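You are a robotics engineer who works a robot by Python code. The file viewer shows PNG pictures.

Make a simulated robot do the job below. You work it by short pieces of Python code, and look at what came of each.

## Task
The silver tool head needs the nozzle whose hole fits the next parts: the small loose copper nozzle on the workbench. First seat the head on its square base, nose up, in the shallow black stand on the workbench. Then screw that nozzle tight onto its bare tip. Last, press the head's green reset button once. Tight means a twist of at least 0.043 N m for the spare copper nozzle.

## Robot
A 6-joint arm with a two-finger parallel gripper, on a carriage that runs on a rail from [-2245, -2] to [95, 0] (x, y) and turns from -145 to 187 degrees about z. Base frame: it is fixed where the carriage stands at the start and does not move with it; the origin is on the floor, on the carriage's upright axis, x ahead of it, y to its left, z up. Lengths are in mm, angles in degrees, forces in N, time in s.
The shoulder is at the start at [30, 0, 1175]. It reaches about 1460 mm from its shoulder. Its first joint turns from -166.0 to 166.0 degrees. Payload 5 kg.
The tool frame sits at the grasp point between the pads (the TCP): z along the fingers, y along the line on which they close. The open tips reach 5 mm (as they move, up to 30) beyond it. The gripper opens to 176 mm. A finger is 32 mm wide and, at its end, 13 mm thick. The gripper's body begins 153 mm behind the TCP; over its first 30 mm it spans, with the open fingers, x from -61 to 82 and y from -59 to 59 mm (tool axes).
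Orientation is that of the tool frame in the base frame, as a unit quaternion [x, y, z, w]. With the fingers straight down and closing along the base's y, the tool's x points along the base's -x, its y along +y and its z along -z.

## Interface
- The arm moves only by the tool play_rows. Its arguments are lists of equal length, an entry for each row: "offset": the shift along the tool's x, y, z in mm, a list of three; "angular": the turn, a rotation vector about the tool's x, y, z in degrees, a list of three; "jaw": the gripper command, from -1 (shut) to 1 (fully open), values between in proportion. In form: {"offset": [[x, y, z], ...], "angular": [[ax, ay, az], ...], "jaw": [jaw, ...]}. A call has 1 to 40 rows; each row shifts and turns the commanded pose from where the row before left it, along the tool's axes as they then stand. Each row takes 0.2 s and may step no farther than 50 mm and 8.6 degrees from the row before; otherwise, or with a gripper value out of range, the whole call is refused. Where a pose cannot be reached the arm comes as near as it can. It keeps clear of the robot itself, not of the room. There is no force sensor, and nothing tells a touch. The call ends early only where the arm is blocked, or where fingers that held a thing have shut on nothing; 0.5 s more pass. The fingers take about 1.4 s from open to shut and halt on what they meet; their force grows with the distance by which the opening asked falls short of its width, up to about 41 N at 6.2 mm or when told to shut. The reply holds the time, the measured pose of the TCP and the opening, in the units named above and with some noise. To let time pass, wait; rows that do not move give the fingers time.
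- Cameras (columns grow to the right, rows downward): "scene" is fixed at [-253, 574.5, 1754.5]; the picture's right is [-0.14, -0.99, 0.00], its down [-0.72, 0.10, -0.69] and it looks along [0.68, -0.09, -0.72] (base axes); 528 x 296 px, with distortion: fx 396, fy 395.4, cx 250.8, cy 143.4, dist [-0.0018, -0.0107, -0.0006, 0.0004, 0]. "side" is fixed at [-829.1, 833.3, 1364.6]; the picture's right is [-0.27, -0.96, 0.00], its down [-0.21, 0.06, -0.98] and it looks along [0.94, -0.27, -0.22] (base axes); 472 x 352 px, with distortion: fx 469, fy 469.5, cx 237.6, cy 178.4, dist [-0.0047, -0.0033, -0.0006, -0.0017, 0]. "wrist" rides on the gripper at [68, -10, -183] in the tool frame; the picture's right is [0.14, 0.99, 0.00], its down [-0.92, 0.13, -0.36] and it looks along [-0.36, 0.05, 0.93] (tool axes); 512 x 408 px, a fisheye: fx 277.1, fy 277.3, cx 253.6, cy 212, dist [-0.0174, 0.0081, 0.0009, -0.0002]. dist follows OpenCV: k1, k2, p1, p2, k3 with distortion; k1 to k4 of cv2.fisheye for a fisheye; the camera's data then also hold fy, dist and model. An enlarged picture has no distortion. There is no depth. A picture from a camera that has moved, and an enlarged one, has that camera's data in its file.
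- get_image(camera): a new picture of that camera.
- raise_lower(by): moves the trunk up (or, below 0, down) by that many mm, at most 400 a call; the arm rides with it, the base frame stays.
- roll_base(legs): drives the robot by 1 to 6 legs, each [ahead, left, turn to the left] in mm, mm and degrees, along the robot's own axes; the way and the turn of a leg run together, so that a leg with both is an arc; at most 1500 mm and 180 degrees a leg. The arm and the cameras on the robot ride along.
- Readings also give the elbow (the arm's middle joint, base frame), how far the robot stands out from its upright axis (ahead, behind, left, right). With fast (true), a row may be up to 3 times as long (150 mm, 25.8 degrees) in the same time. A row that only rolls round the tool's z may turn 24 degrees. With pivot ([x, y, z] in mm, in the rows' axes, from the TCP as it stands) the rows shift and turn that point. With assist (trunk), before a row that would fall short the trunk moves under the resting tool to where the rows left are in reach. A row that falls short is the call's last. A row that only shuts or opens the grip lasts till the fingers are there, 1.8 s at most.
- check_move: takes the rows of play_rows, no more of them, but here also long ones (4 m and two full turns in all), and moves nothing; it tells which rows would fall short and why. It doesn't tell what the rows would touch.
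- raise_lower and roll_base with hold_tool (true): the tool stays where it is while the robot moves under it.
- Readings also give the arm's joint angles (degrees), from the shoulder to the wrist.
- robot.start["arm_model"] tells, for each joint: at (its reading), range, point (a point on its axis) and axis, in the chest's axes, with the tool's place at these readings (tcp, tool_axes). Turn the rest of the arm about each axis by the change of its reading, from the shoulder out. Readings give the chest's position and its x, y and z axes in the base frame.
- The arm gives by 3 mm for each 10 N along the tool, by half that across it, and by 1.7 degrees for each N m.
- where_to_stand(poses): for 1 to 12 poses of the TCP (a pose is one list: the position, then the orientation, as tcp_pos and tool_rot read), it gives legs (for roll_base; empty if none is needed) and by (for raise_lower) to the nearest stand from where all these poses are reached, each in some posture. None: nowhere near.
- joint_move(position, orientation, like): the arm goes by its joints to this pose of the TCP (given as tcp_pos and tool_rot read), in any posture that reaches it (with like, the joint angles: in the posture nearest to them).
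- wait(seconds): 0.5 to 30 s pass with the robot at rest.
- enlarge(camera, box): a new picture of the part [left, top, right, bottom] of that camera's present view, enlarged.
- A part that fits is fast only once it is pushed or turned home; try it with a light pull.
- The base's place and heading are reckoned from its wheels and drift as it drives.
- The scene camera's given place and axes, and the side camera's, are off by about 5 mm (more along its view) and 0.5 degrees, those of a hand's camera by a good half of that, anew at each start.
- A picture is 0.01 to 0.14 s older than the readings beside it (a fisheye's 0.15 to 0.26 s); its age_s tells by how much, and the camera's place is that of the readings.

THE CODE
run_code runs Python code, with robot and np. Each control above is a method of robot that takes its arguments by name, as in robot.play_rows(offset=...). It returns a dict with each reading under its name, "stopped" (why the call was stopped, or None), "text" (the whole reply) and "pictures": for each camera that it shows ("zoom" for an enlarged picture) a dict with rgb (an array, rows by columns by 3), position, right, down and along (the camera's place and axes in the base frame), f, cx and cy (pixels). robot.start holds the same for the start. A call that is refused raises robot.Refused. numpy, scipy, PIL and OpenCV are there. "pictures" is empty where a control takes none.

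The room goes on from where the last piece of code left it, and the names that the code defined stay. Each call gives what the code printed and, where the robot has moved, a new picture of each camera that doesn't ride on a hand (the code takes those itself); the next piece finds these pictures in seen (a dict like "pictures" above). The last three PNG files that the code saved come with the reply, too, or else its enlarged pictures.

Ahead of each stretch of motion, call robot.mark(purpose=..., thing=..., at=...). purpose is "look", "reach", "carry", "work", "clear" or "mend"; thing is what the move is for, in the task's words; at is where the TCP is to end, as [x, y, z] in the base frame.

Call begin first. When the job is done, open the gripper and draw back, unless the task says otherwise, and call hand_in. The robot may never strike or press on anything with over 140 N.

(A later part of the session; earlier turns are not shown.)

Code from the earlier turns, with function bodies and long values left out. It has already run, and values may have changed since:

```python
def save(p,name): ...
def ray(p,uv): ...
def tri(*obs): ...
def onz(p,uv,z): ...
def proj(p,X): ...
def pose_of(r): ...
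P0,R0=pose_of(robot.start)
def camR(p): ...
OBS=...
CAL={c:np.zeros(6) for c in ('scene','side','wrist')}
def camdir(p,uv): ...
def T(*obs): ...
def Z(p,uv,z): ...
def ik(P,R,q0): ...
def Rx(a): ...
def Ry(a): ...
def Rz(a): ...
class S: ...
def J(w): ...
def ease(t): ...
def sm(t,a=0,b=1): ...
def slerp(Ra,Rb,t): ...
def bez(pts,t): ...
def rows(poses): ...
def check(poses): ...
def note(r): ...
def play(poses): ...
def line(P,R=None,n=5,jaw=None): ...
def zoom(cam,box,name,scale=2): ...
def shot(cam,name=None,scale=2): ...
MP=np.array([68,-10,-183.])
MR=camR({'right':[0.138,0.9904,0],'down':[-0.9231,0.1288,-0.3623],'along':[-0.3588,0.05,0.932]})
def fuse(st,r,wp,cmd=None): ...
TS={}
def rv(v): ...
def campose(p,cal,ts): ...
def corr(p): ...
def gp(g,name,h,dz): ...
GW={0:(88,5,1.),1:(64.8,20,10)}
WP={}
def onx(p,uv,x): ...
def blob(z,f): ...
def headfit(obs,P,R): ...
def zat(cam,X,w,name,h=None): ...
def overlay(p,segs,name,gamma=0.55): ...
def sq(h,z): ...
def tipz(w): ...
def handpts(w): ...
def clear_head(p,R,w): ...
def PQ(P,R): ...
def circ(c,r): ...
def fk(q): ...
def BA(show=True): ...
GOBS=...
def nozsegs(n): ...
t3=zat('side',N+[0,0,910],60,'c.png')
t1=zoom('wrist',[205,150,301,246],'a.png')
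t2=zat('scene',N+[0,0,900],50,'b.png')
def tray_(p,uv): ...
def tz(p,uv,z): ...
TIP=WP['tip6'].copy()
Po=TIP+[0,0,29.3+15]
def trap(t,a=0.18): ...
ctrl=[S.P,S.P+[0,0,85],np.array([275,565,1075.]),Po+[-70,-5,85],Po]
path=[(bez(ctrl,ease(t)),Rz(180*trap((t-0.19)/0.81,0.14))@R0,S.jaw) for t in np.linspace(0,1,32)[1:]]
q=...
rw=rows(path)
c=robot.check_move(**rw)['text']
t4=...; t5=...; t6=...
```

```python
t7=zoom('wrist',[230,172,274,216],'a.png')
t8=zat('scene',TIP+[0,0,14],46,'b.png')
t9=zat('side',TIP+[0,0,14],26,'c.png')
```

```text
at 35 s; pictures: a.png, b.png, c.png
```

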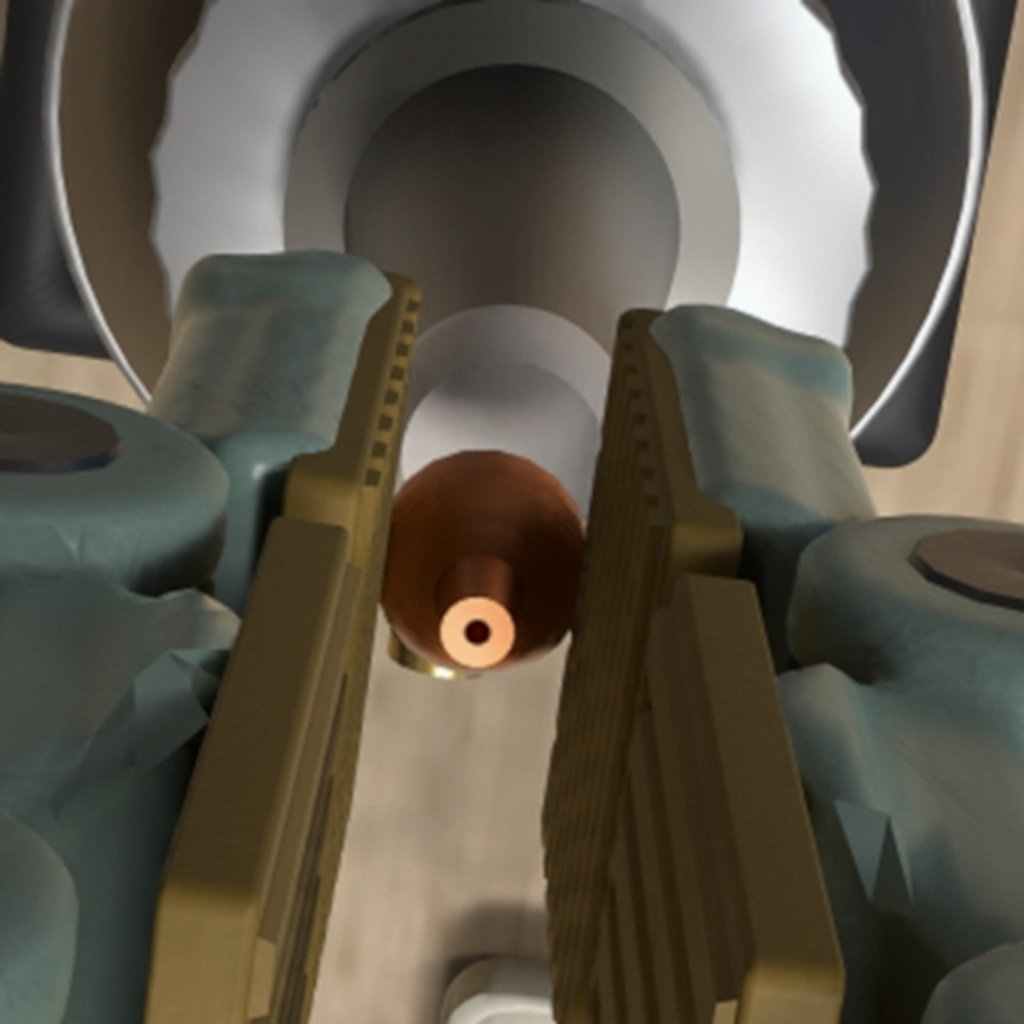

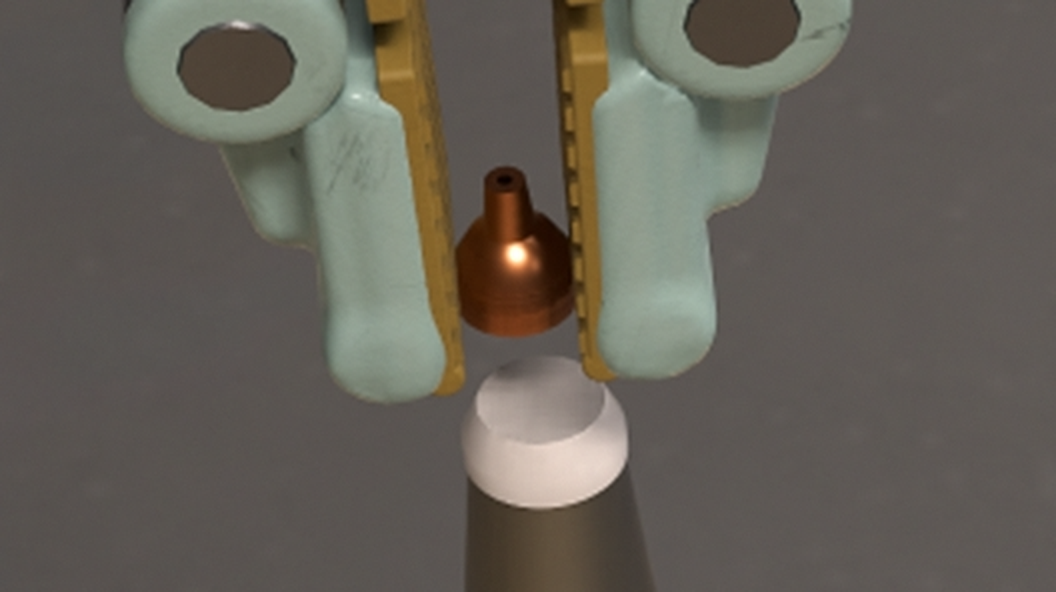

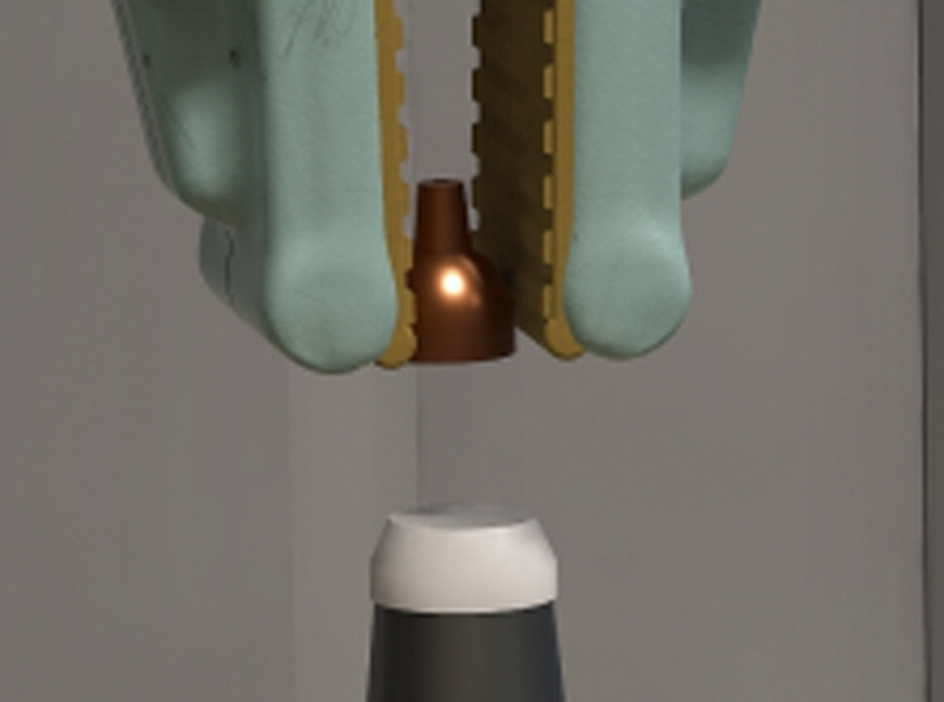

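```python
OBS['noz10']=[(t7,(477.5,631.5)),(t8,(504.5,179.5)),(t9,(440,182))]
OBS['tip6']+=[(t8,(541,399)),(t9,(463,516)),(t7,(503,466))]
GW[10]=(6.1,26.7,2)
GOBS+=[('d-',t4,(122,522)),('d+',t4,(886,627)),('d-b',t5,(361,217)),('d+b',t5,(650,191)),('d-b',t6,(338,167)),('d+b',t6,(607,156))]
BA(('noz10','tip6','btn6'))
P,R=TS[10]; print('tcp',P,P-S.P,'noz tip in tool',R.T@(WP['noz10']-P),'tip in tool',R.T@(WP['tip6']-P))
nt=T((t8,(504.5,179.5)),(t9,(440,182)))[0]; nb=T((t8,(516.5,295)),(t9,(445,351)))[0]; wt=T((t8,(541,399)),(t9,(463,516)))[0]
print('fixed cams',nt,nb,wt,nb-wt)
print('wrist',tz(t7,(477.5,631.5),14.6),tz(t7,(503,466),44.8),tz(t7,(513,229),44.8+66))
for p,f in ((t7,'a.png'),(t8,'b.png'),(t9,'c.png')): overlay(p,nozsegs(WP['noz10'])+[(circ(WP['tip6'],6.6),(0,255,255))],f,0.8)
```

```text
cost 61.2 519 drift [ 0.27 -0.06  0.02] [0.55 0.44 0.08]
g [ 17.09  17.52 -44.85  18.71 -94.62  15.85] {0: array([88.44,  3.64]), 1: array([65.11, 19.73]), 6: array([58.27, 22.04]), 7: array([58.52, 22.39]), 8: array([11.44, 27.46]), 10: array([ 6.09, 27.33])}
{6: array([-0.39,  0.26,  0.08,  0.06, -0.03,  0.  ]), 7: array([-0.09, -0.  ,  0.33, -0.01, -0.  , -0.01]), 8: array([ 0.11, -0.12,  0.22,  0.02,  0.01,  0.01]), 10: array([-0.02,  0.12, -0.31, -0.02,  0.  , -0.  ])}
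[(('m+', 'wrist', 1), 2.8), (('noz', 'wrist', 8), 2.7), (('scrN', 'scene', 0), 2.5), (('noz', 'wrist', 7), 2.1), (('t++', 'side', 6), 1.8)]
tip6 [ 415.43  578.5  1130.45] [0.55 0.35 0.45]
btn6 [414.89 531.27 931.33] [0.37 0.41 0.61]
noz10 [ 414.68  579.82 1160.46] [0.56 0.37 0.47]
tcp [ 415.12  579.83 1174.89] [-0.23  1.38  0.21] noz tip in tool [-0.48 -0.01 14.43] tip in tool [ 0.21  1.29 44.44]
fixed cams [ 414.95  579.89 1160.3 ] [ 414.59  579.83 1145.4 ] [ 415.3   578.4  1130.53] [-0.71  1.43 14.87]
wrist [-0.57  0.09 14.6 ] [ 0.14  1.1  44.8 ] [ -0.01   1.23 110.8 ]
at 35 s; pictures: a.png, b.png, c.png
```

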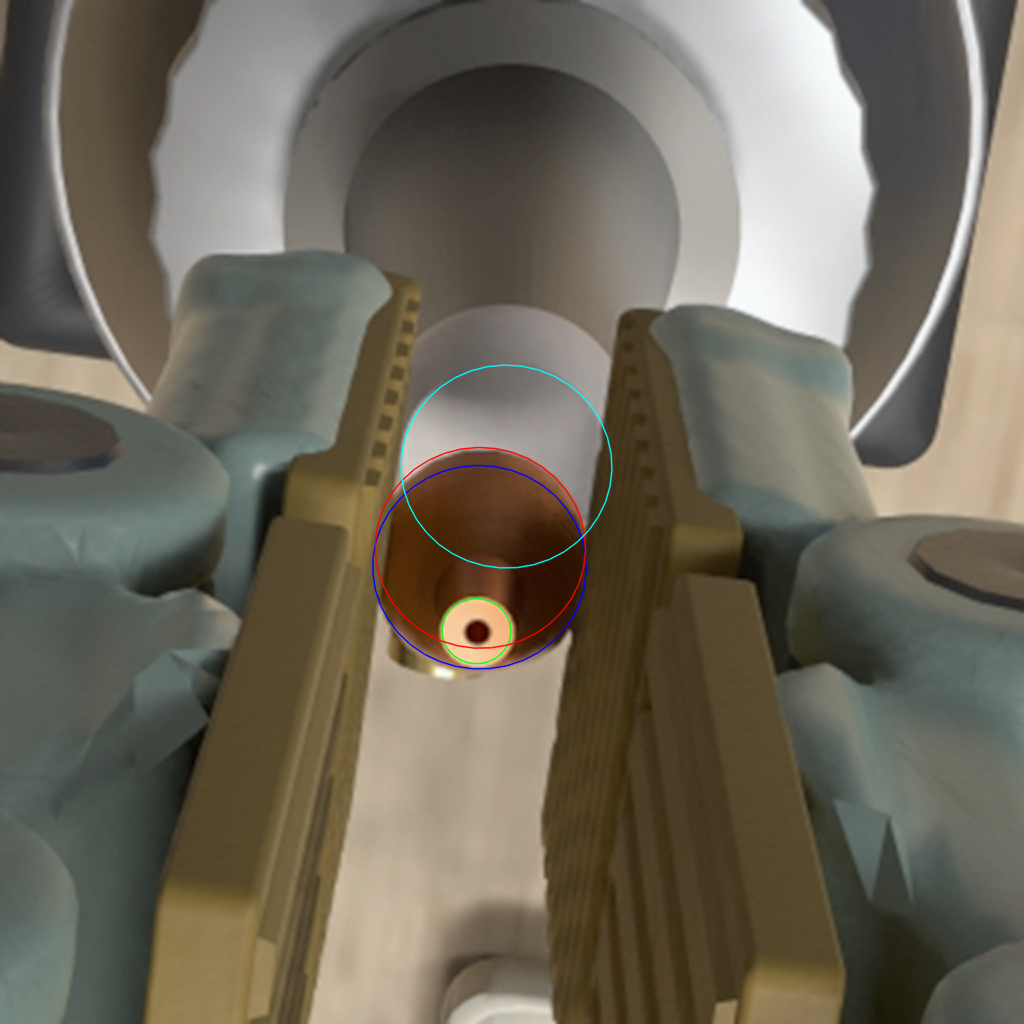

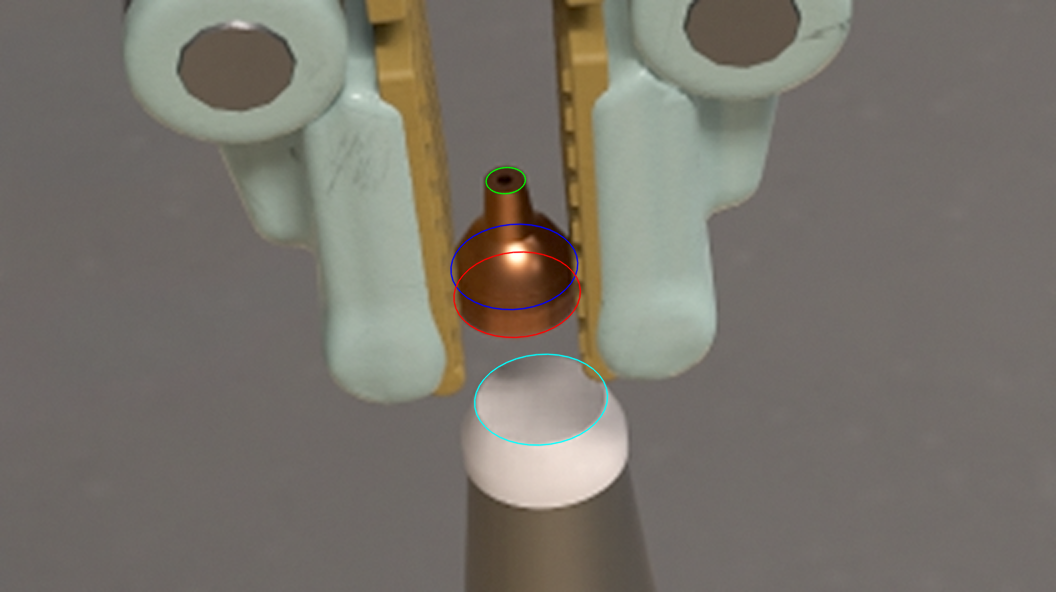

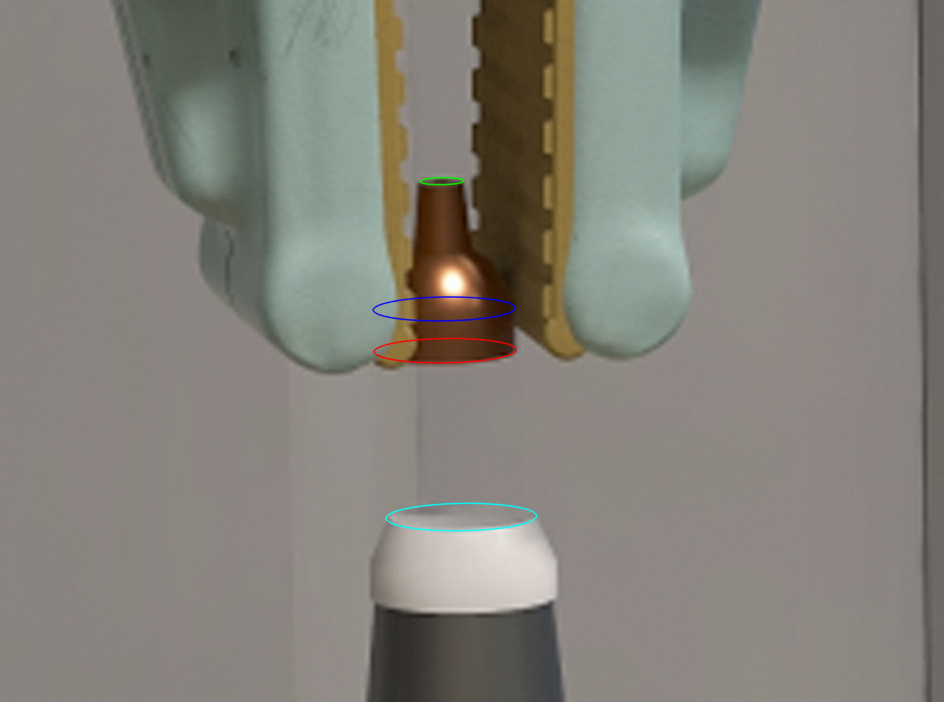

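```python
S.P=TS[10][0].copy(); TIP=WP['tip6'].copy()
Pc=S.P+[0.72,-1.35,-15.4]
robot.mark(purpose='carry',thing='small loose copper nozzle',at=Pc.tolist())
path=[]
for t in np.linspace(0,1,7)[1:]:
    k=sm(t,0,0.5); path.append((S.P+(Pc-S.P)*[k,k,ease(t)],S.R,S.jaw))
r=play(path)
def look():
    w=shot('wrist'); fuse(S.n,S.last,w)
    return zoom('wrist',[216,158,288,230],'a.png'),zat('scene',TIP+[0,0,14],46,'b.png'),zat('side',TIP+[0,0,14],26,'c.png')
L11=look()
```

```text
st 11 t 35.8 stopped None pos [ 415.2  578.2 1161.4] err [-0.64 -0.28  1.91] rot err [-0.   -0.23  0.  ] w 12.4 q [-40.2, 39.4, 0.0, 74.9, -0.1, 65.5, -139.6]
fuse [ 415.51  578.53 1162.24] [array([-0.31, -0.33, -0.84]), array([-0.52,  1.23,  0.14]), array([ 0.83, -0.9 ,  0.7 ])] [array([-0.03, -0.02,  0.06]), array([0.01, 0.03, 0.04]), array([ 0.03, -0.01, -0.09])]
at 36 s; pictures: scene, side, a.png, b.png, c.png
```

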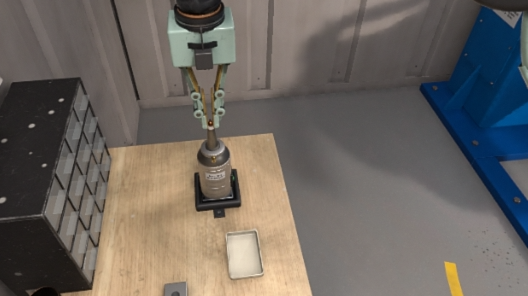

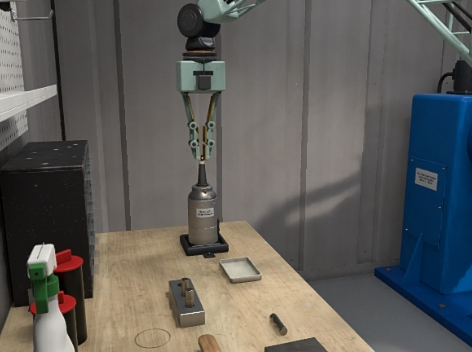

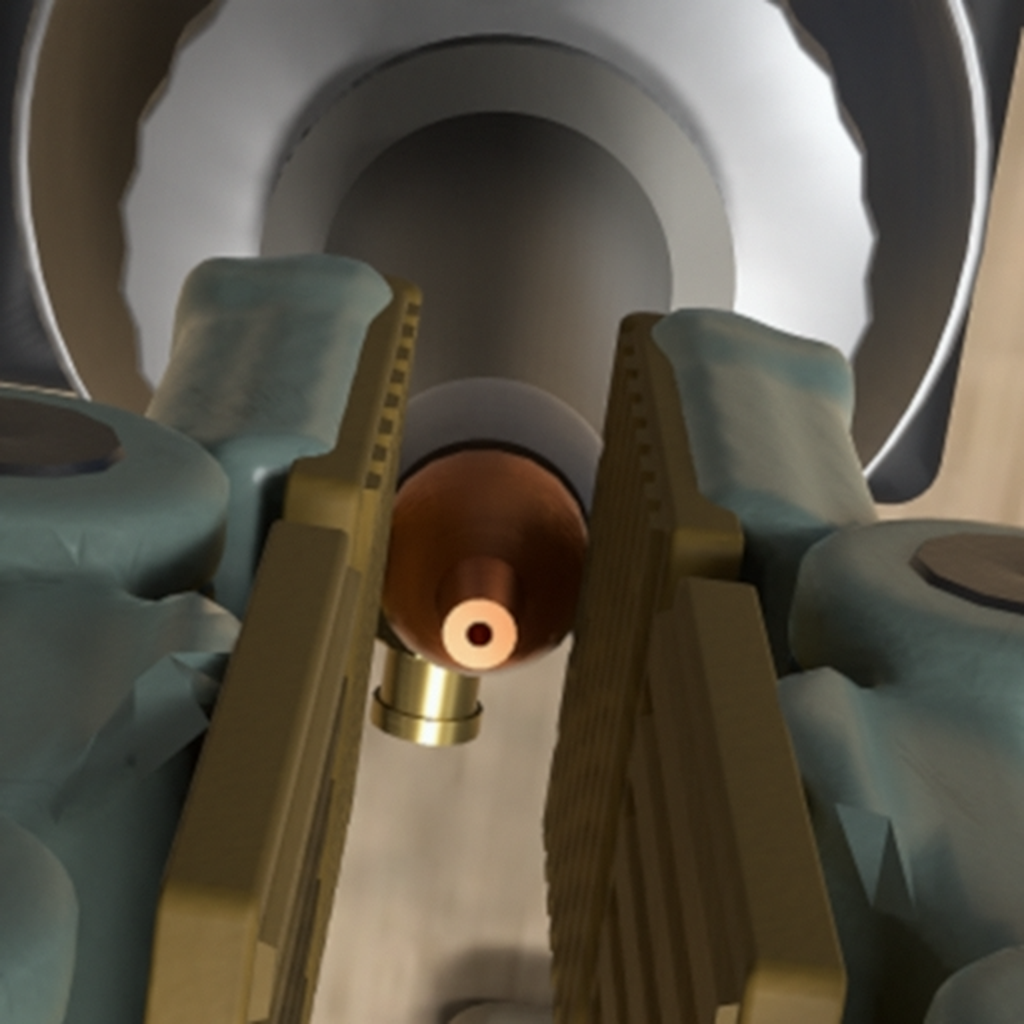

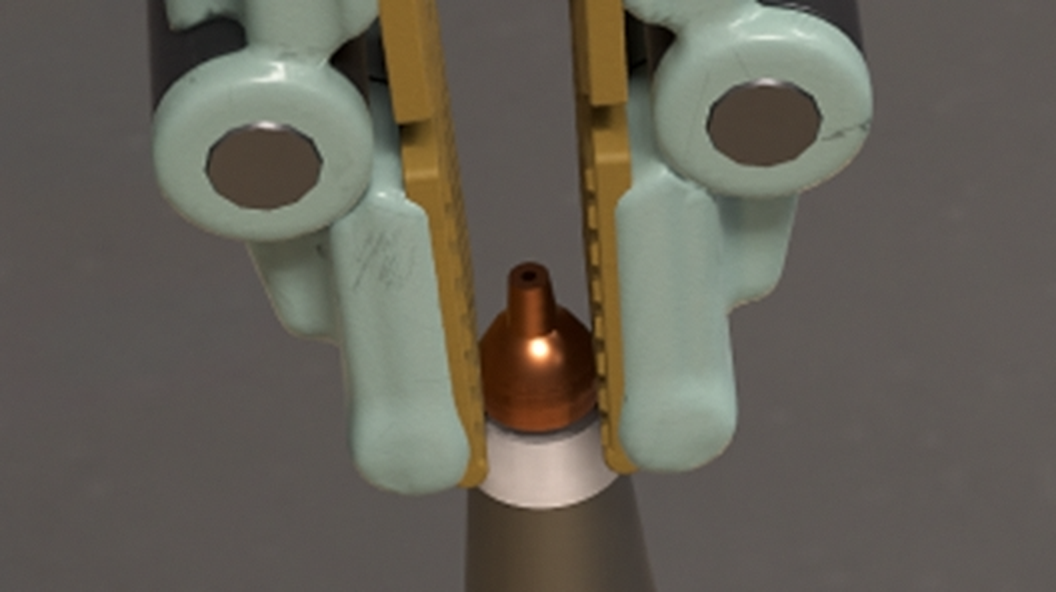

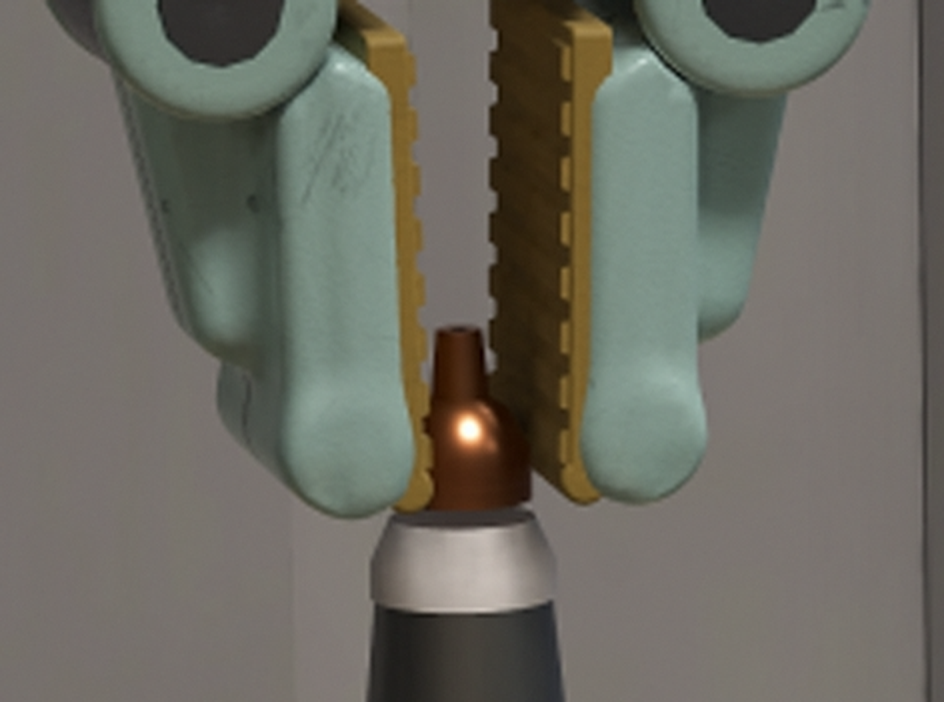

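```python
print('noz tip',T((L11[1],(528.5,275)),(L11[2],(458,329))),tz(L11[0],(479.5,634),14.5))
def turn(deg,piv,step=18):
    n=int(np.ceil(abs(deg)/step/0.85)); a=np.diff([deg*trap(t,0.15) for t in np.linspace(0,1,n+1)])
    kw=dict(offset=[[0,0,0]]*n,angular=[[0,0,round(float(x),3)] for x in a],jaw=[round(S.jaw,4)]*n)
    piv=np.array(piv,float)
    r=robot.play_rows(pivot=piv.tolist(),**kw) if piv.any() else robot.play_rows(**kw)
    c=S.P+S.R@piv; S.R=S.R@Rz(deg); S.P=c-S.R@piv; note(r)
    if r['stopped']: print(r['text'])
    return r
robot.mark(purpose='work',thing='small loose copper nozzle',at=S.P.tolist())
r=turn(305,[-0.48,0,0])
L12=look()
```

```text
noz tip (array([ 415.42,  578.47, 1147.15]), [0.0, 0.0]) [-0.46  0.14 14.5 ]
st 12 t 40.1 stopped None pos [ 414.7  578.4 1161. ] err [-0.93 -0.47  1.51] rot err [ 0.   -0.26  0.03] w 12.4 q [-40.3, 39.5, 0.0, 74.9, -0.2, 65.5, 165.3]
fuse [ 415.22  579.04 1161.04] [array([-0.52, -0.64, -0.04]), array([ 0.1 ,  1.25, -0.3 ]), array([ 0.42, -0.61,  0.34])] [array([ 0.04, -0.03, -0.02]), array([-0.01,  0.  , -0.03]), array([-0.03,  0.03,  0.05])]
at 40 s; pictures: scene, side, a.png, b.png, c.png
```

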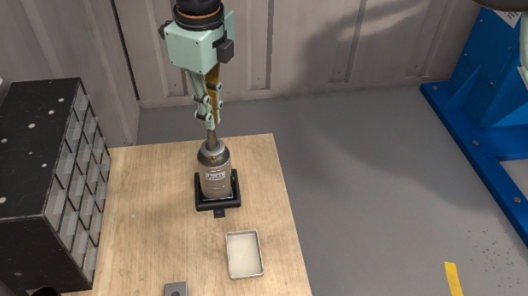

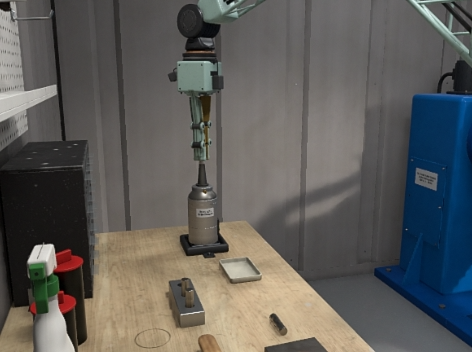

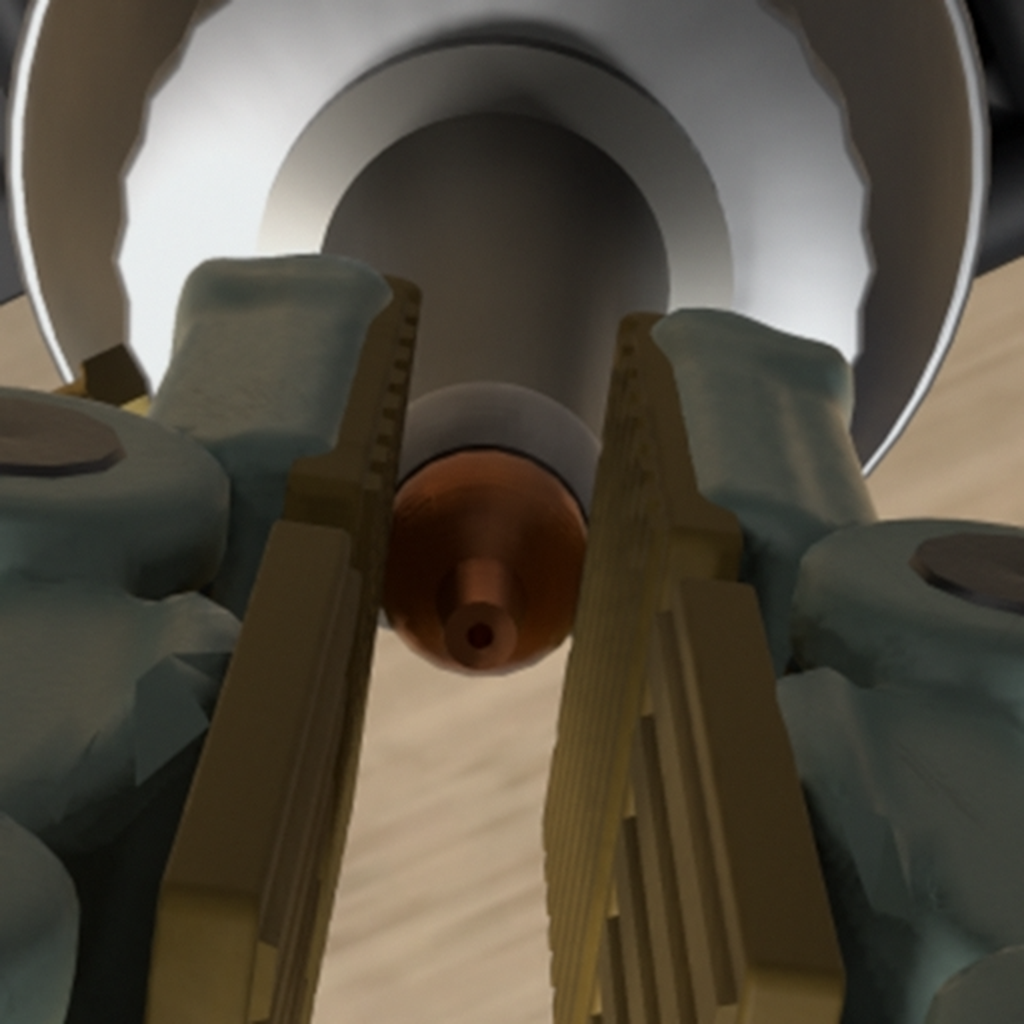

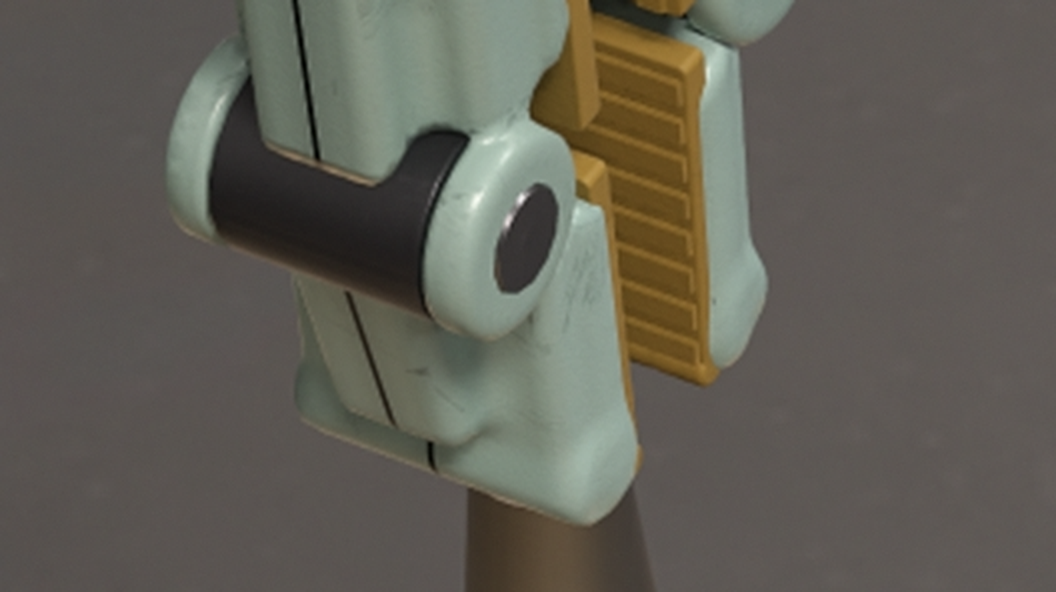

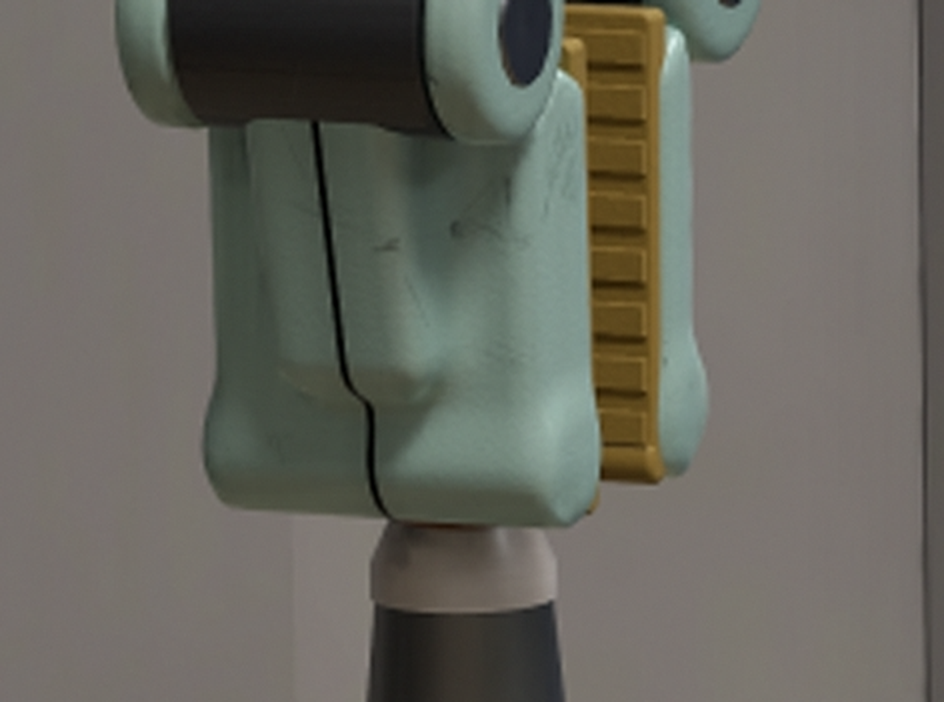

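```python
robot.mark(purpose='work',thing='small loose copper nozzle',at=(S.P+[0,0,1.2]).tolist())
def unwind(deg,dz,w=32,step=22):
    n=int(np.ceil(abs(deg)/step/0.85)); a=np.diff([deg*trap(t,0.15) for t in np.linspace(0,1,n+1)])
    off=[[0,0,0]]+[[0,0,-dz]]+[[0,0,0]]*(n-1); ang=[[0,0,0]]+[[0,0,round(float(x),3)] for x in a]
    S.jaw=J(w); r=robot.play_rows(offset=off,angular=ang,jaw=[round(S.jaw,4)]*(n+1))
    S.P=S.P+[0,0,dz]; S.R=S.R@Rz(deg); note(r)
    if r['stopped']: print(r['text'])
    return r
r=unwind(-332,1.2)
L13=look()
```

```text
st 13 t 45.4 stopped None pos [ 415.2  578.9 1161.2] err [-0.43  0.03  0.51] rot err [-0.08 -0.14  0.29] w 32.2 q [-40.2, 39.5, 0.0, 74.8, -0.1, 65.7, -167.1]
fuse [ 415.34  578.41 1161.44] [array([-0.14,  0.49, -0.24]), array([-0.6 ,  0.48, -0.47]), array([ 0.74, -0.98,  0.71])] [array([ 0.  , -0.07, -0.08]), array([-0.03,  0.06,  0.1 ]), array([ 0.02,  0.01, -0.03])]
at 45 s; pictures: scene, side, a.png, b.png, c.png
```

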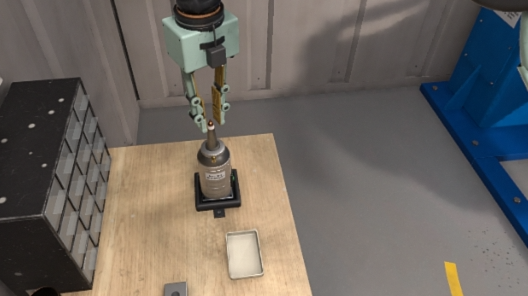

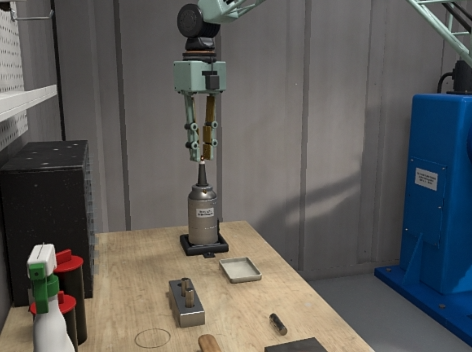

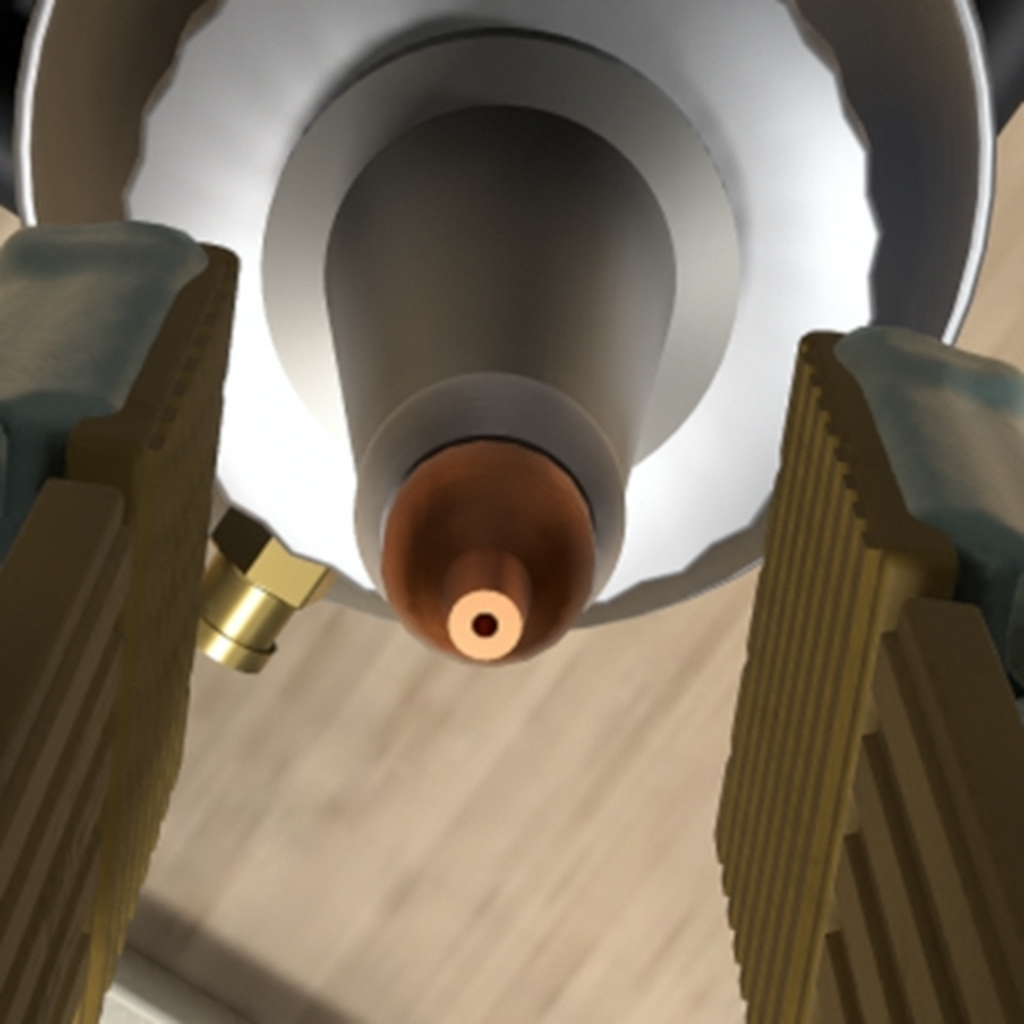

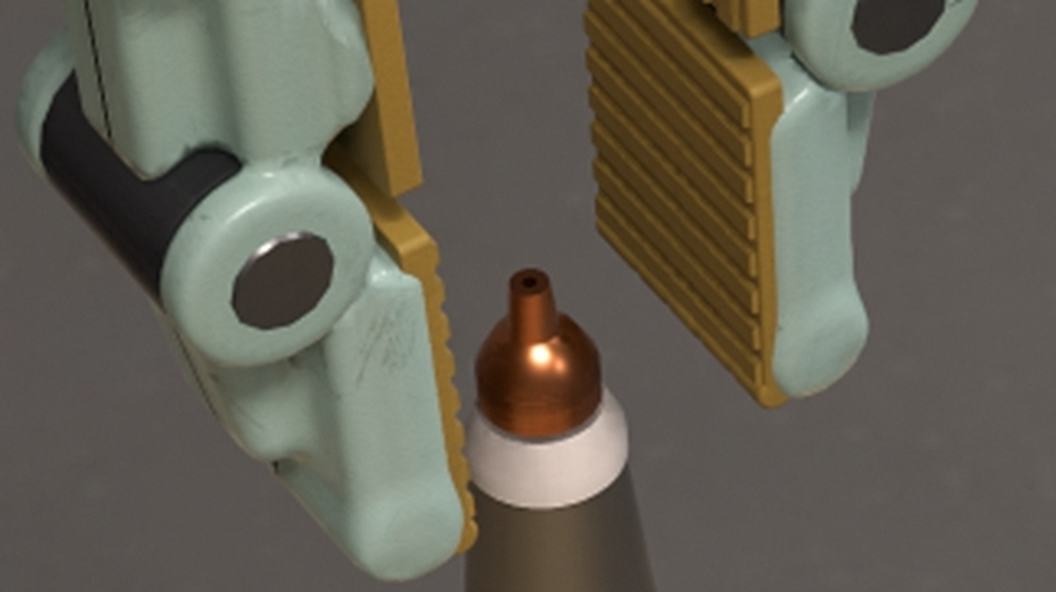

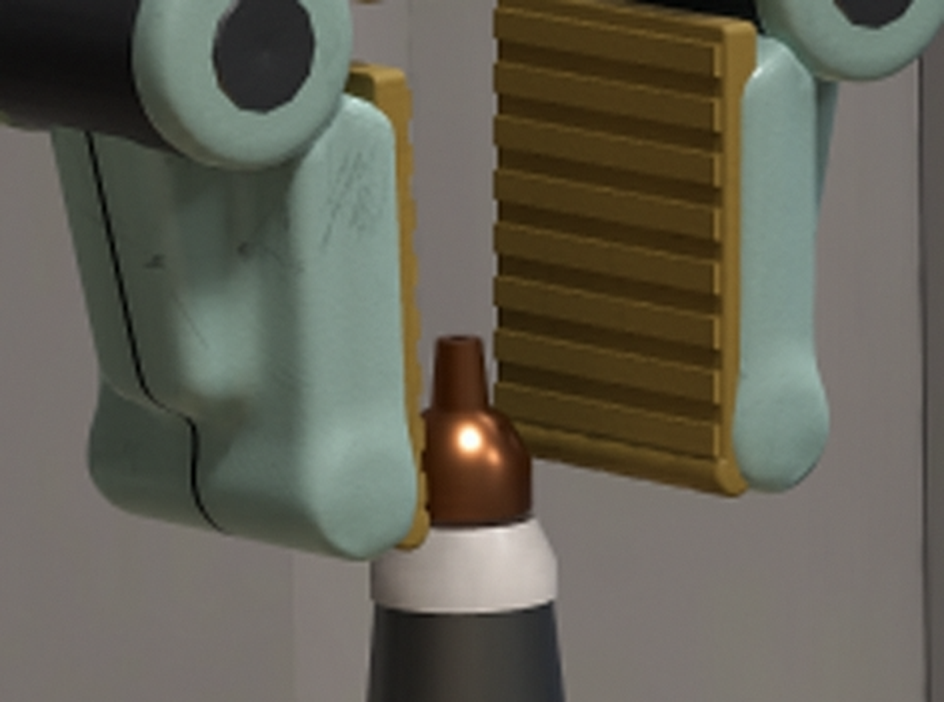

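```python
def topedge(z):
    a=z['rgb'].astype(float); u=int(round(proj(corr(z),TIP+[0,0,16])[0,0]/2)); col=a[140:200,u-6:u+7,2].mean(1)
    hi=np.median(col[:10]); lo=np.median(col[-15:]); m=(hi+lo)/2; i=np.argmax(col<m); v=140+i-1+(col[i-1]-m)/(col[i-1]-col[i])
    return round(float(onx(z,(2*u+0.5,2*v+0.5),TIP[0]+1.9)[2]),2)
print(topedge(L11[2]),topedge(L13[2]),tz(L13[0],(484.5,625),14.9))
Pq=S.P-[0,0,0.5]
robot.mark(purpose='work',thing='small loose copper nozzle',at=(Pq-[0,0,1.2]).tolist())
def gripturn(deg,dz0,dz,w=8.5,step=18):
    n=int(np.ceil(abs(deg)/step/0.85)); a=np.diff([deg*trap(t,0.15) for t in np.linspace(0,1,n+1)])
    off=[[0,0,dz0],[0,0,0],[0,0,dz]]+[[0,0,0]]*n; ang=[[0,0,0]]*3+[[0,0,round(float(x),3)] for x in a]
    S.jaw=J(w); r=robot.play_rows(offset=off,angular=ang,jaw=[round(S.jaw,4)]*(n+3))
    S.P=S.P-[0,0,dz0+dz]; S.R=S.R@Rz(deg); note(r)
    if r['stopped']: print(r['text'])
    return r
r=gripturn(333,0.5,1.1)
L14=look()
```

```text
1147.03 1146.21 [-0.04  0.36 14.9 ]
st 14 t 51.1 stopped None pos [ 415.3  578.  1161.7] err [-0.33 -0.87  2.61] rot err [ 0.15 -0.05  0.  ] w 9.6 q [-40.2, 39.4, 0.0, 74.9, 0.1, 65.5, 166.2]
fuse [ 415.08  578.57 1162.21] [array([ 0.22, -0.57, -0.51]), array([-0.78,  0.68, -0.21]), array([ 0.56, -0.11,  0.72])] [array([-0.02,  0.01,  0.01]), array([-0.  ,  0.04,  0.02]), array([ 0.03, -0.04, -0.03])]
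at 51 s; pictures: scene, side, a.png, b.png, c.png
```

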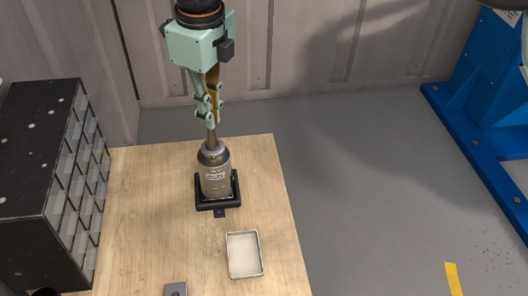

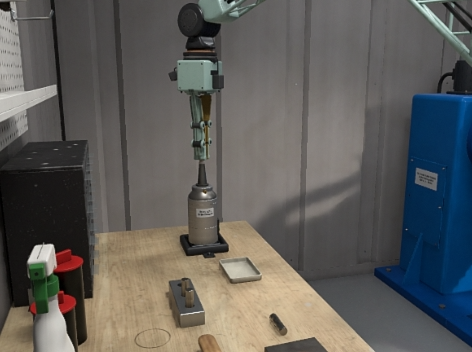

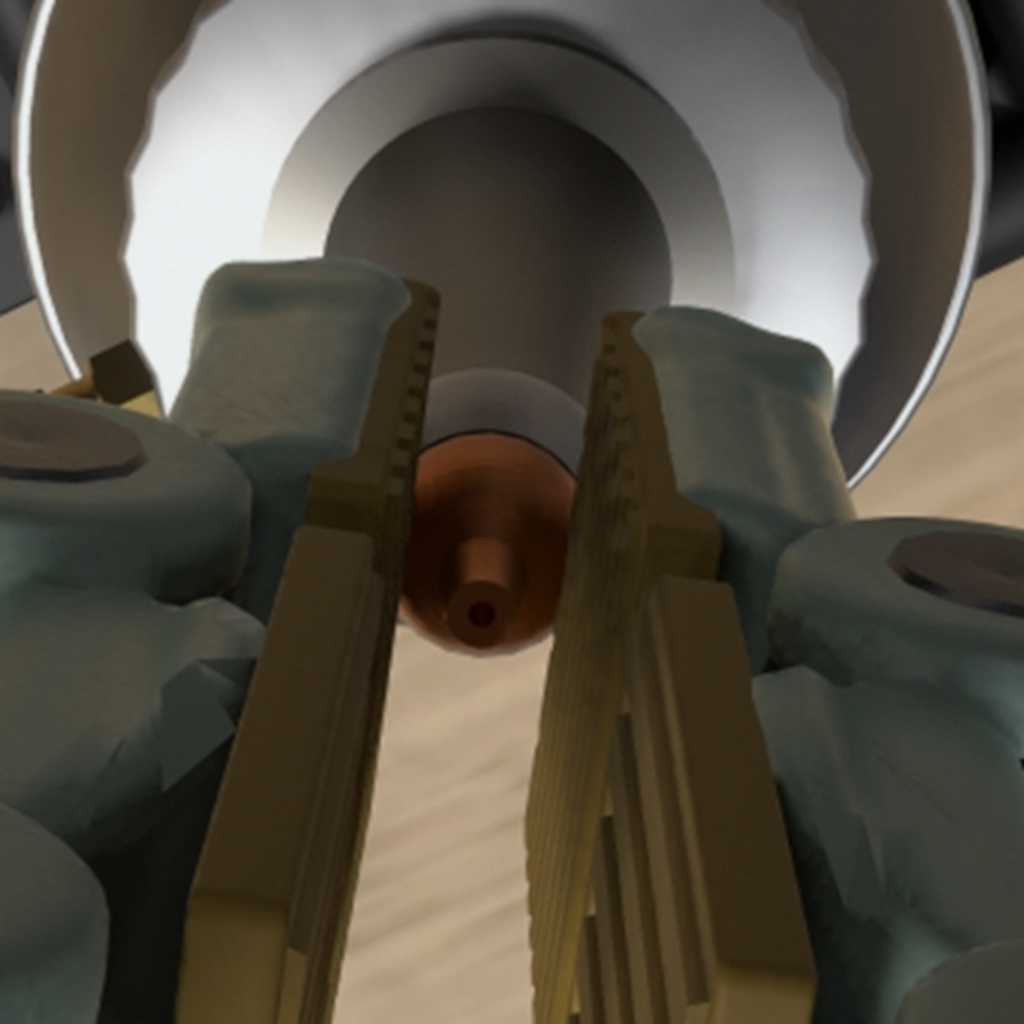

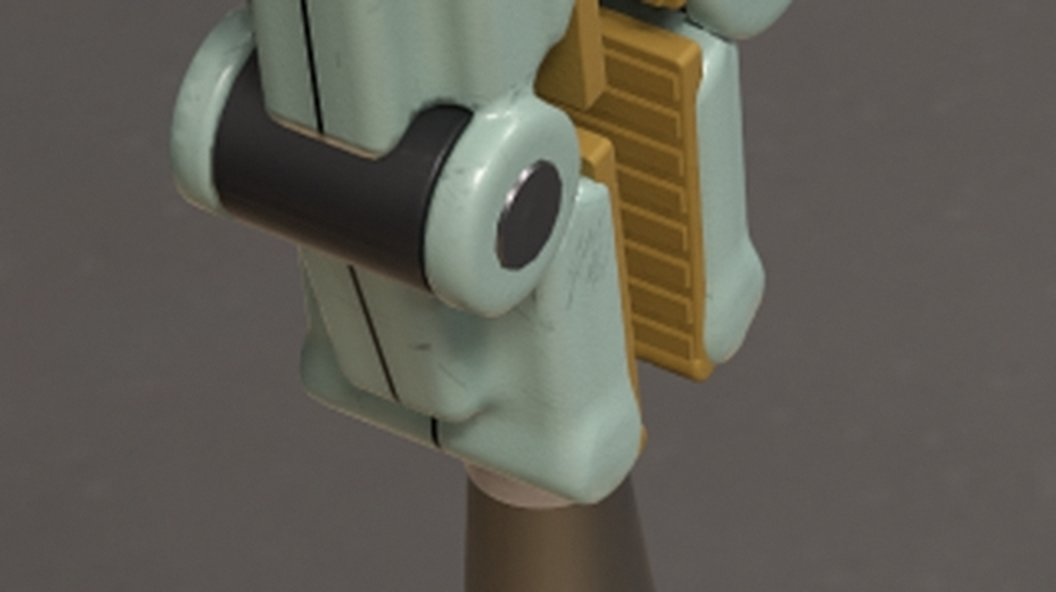

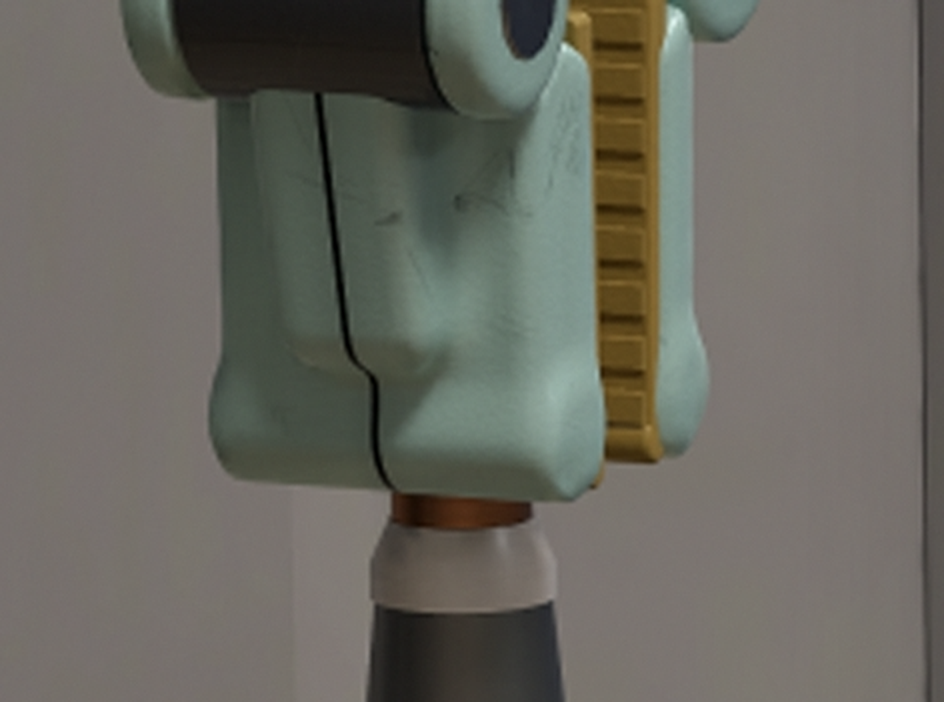

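```python
robot.mark(purpose='work',thing='small loose copper nozzle',at=(S.P-[0,0,0.3]).tolist())
r=unwind(-126,-0.3,w=26)
L15=look()
print(topedge(L15[2]))
```

```text
st 15 t 53.8 stopped None pos [ 414.6  579.1 1159.4] err [-1.03  0.23  0.61] rot err [-0.34 -0.23  0.11] w 25.7 q [-40.3, 39.5, 0.0, 75.1, -0.4, 65.4, 40.4]
fuse [ 414.57  578.25 1159.28] [array([0.03, 0.85, 0.12]), array([-0.89,  0.51, -0.67]), array([ 0.86, -1.36,  0.54])] [array([-0.03,  0.  , -0.01]), array([-0.02,  0.01,  0.06]), array([ 0.04, -0.01, -0.05])]
1145.56
at 54 s; pictures: scene, side, a.png, b.png, c.png
```

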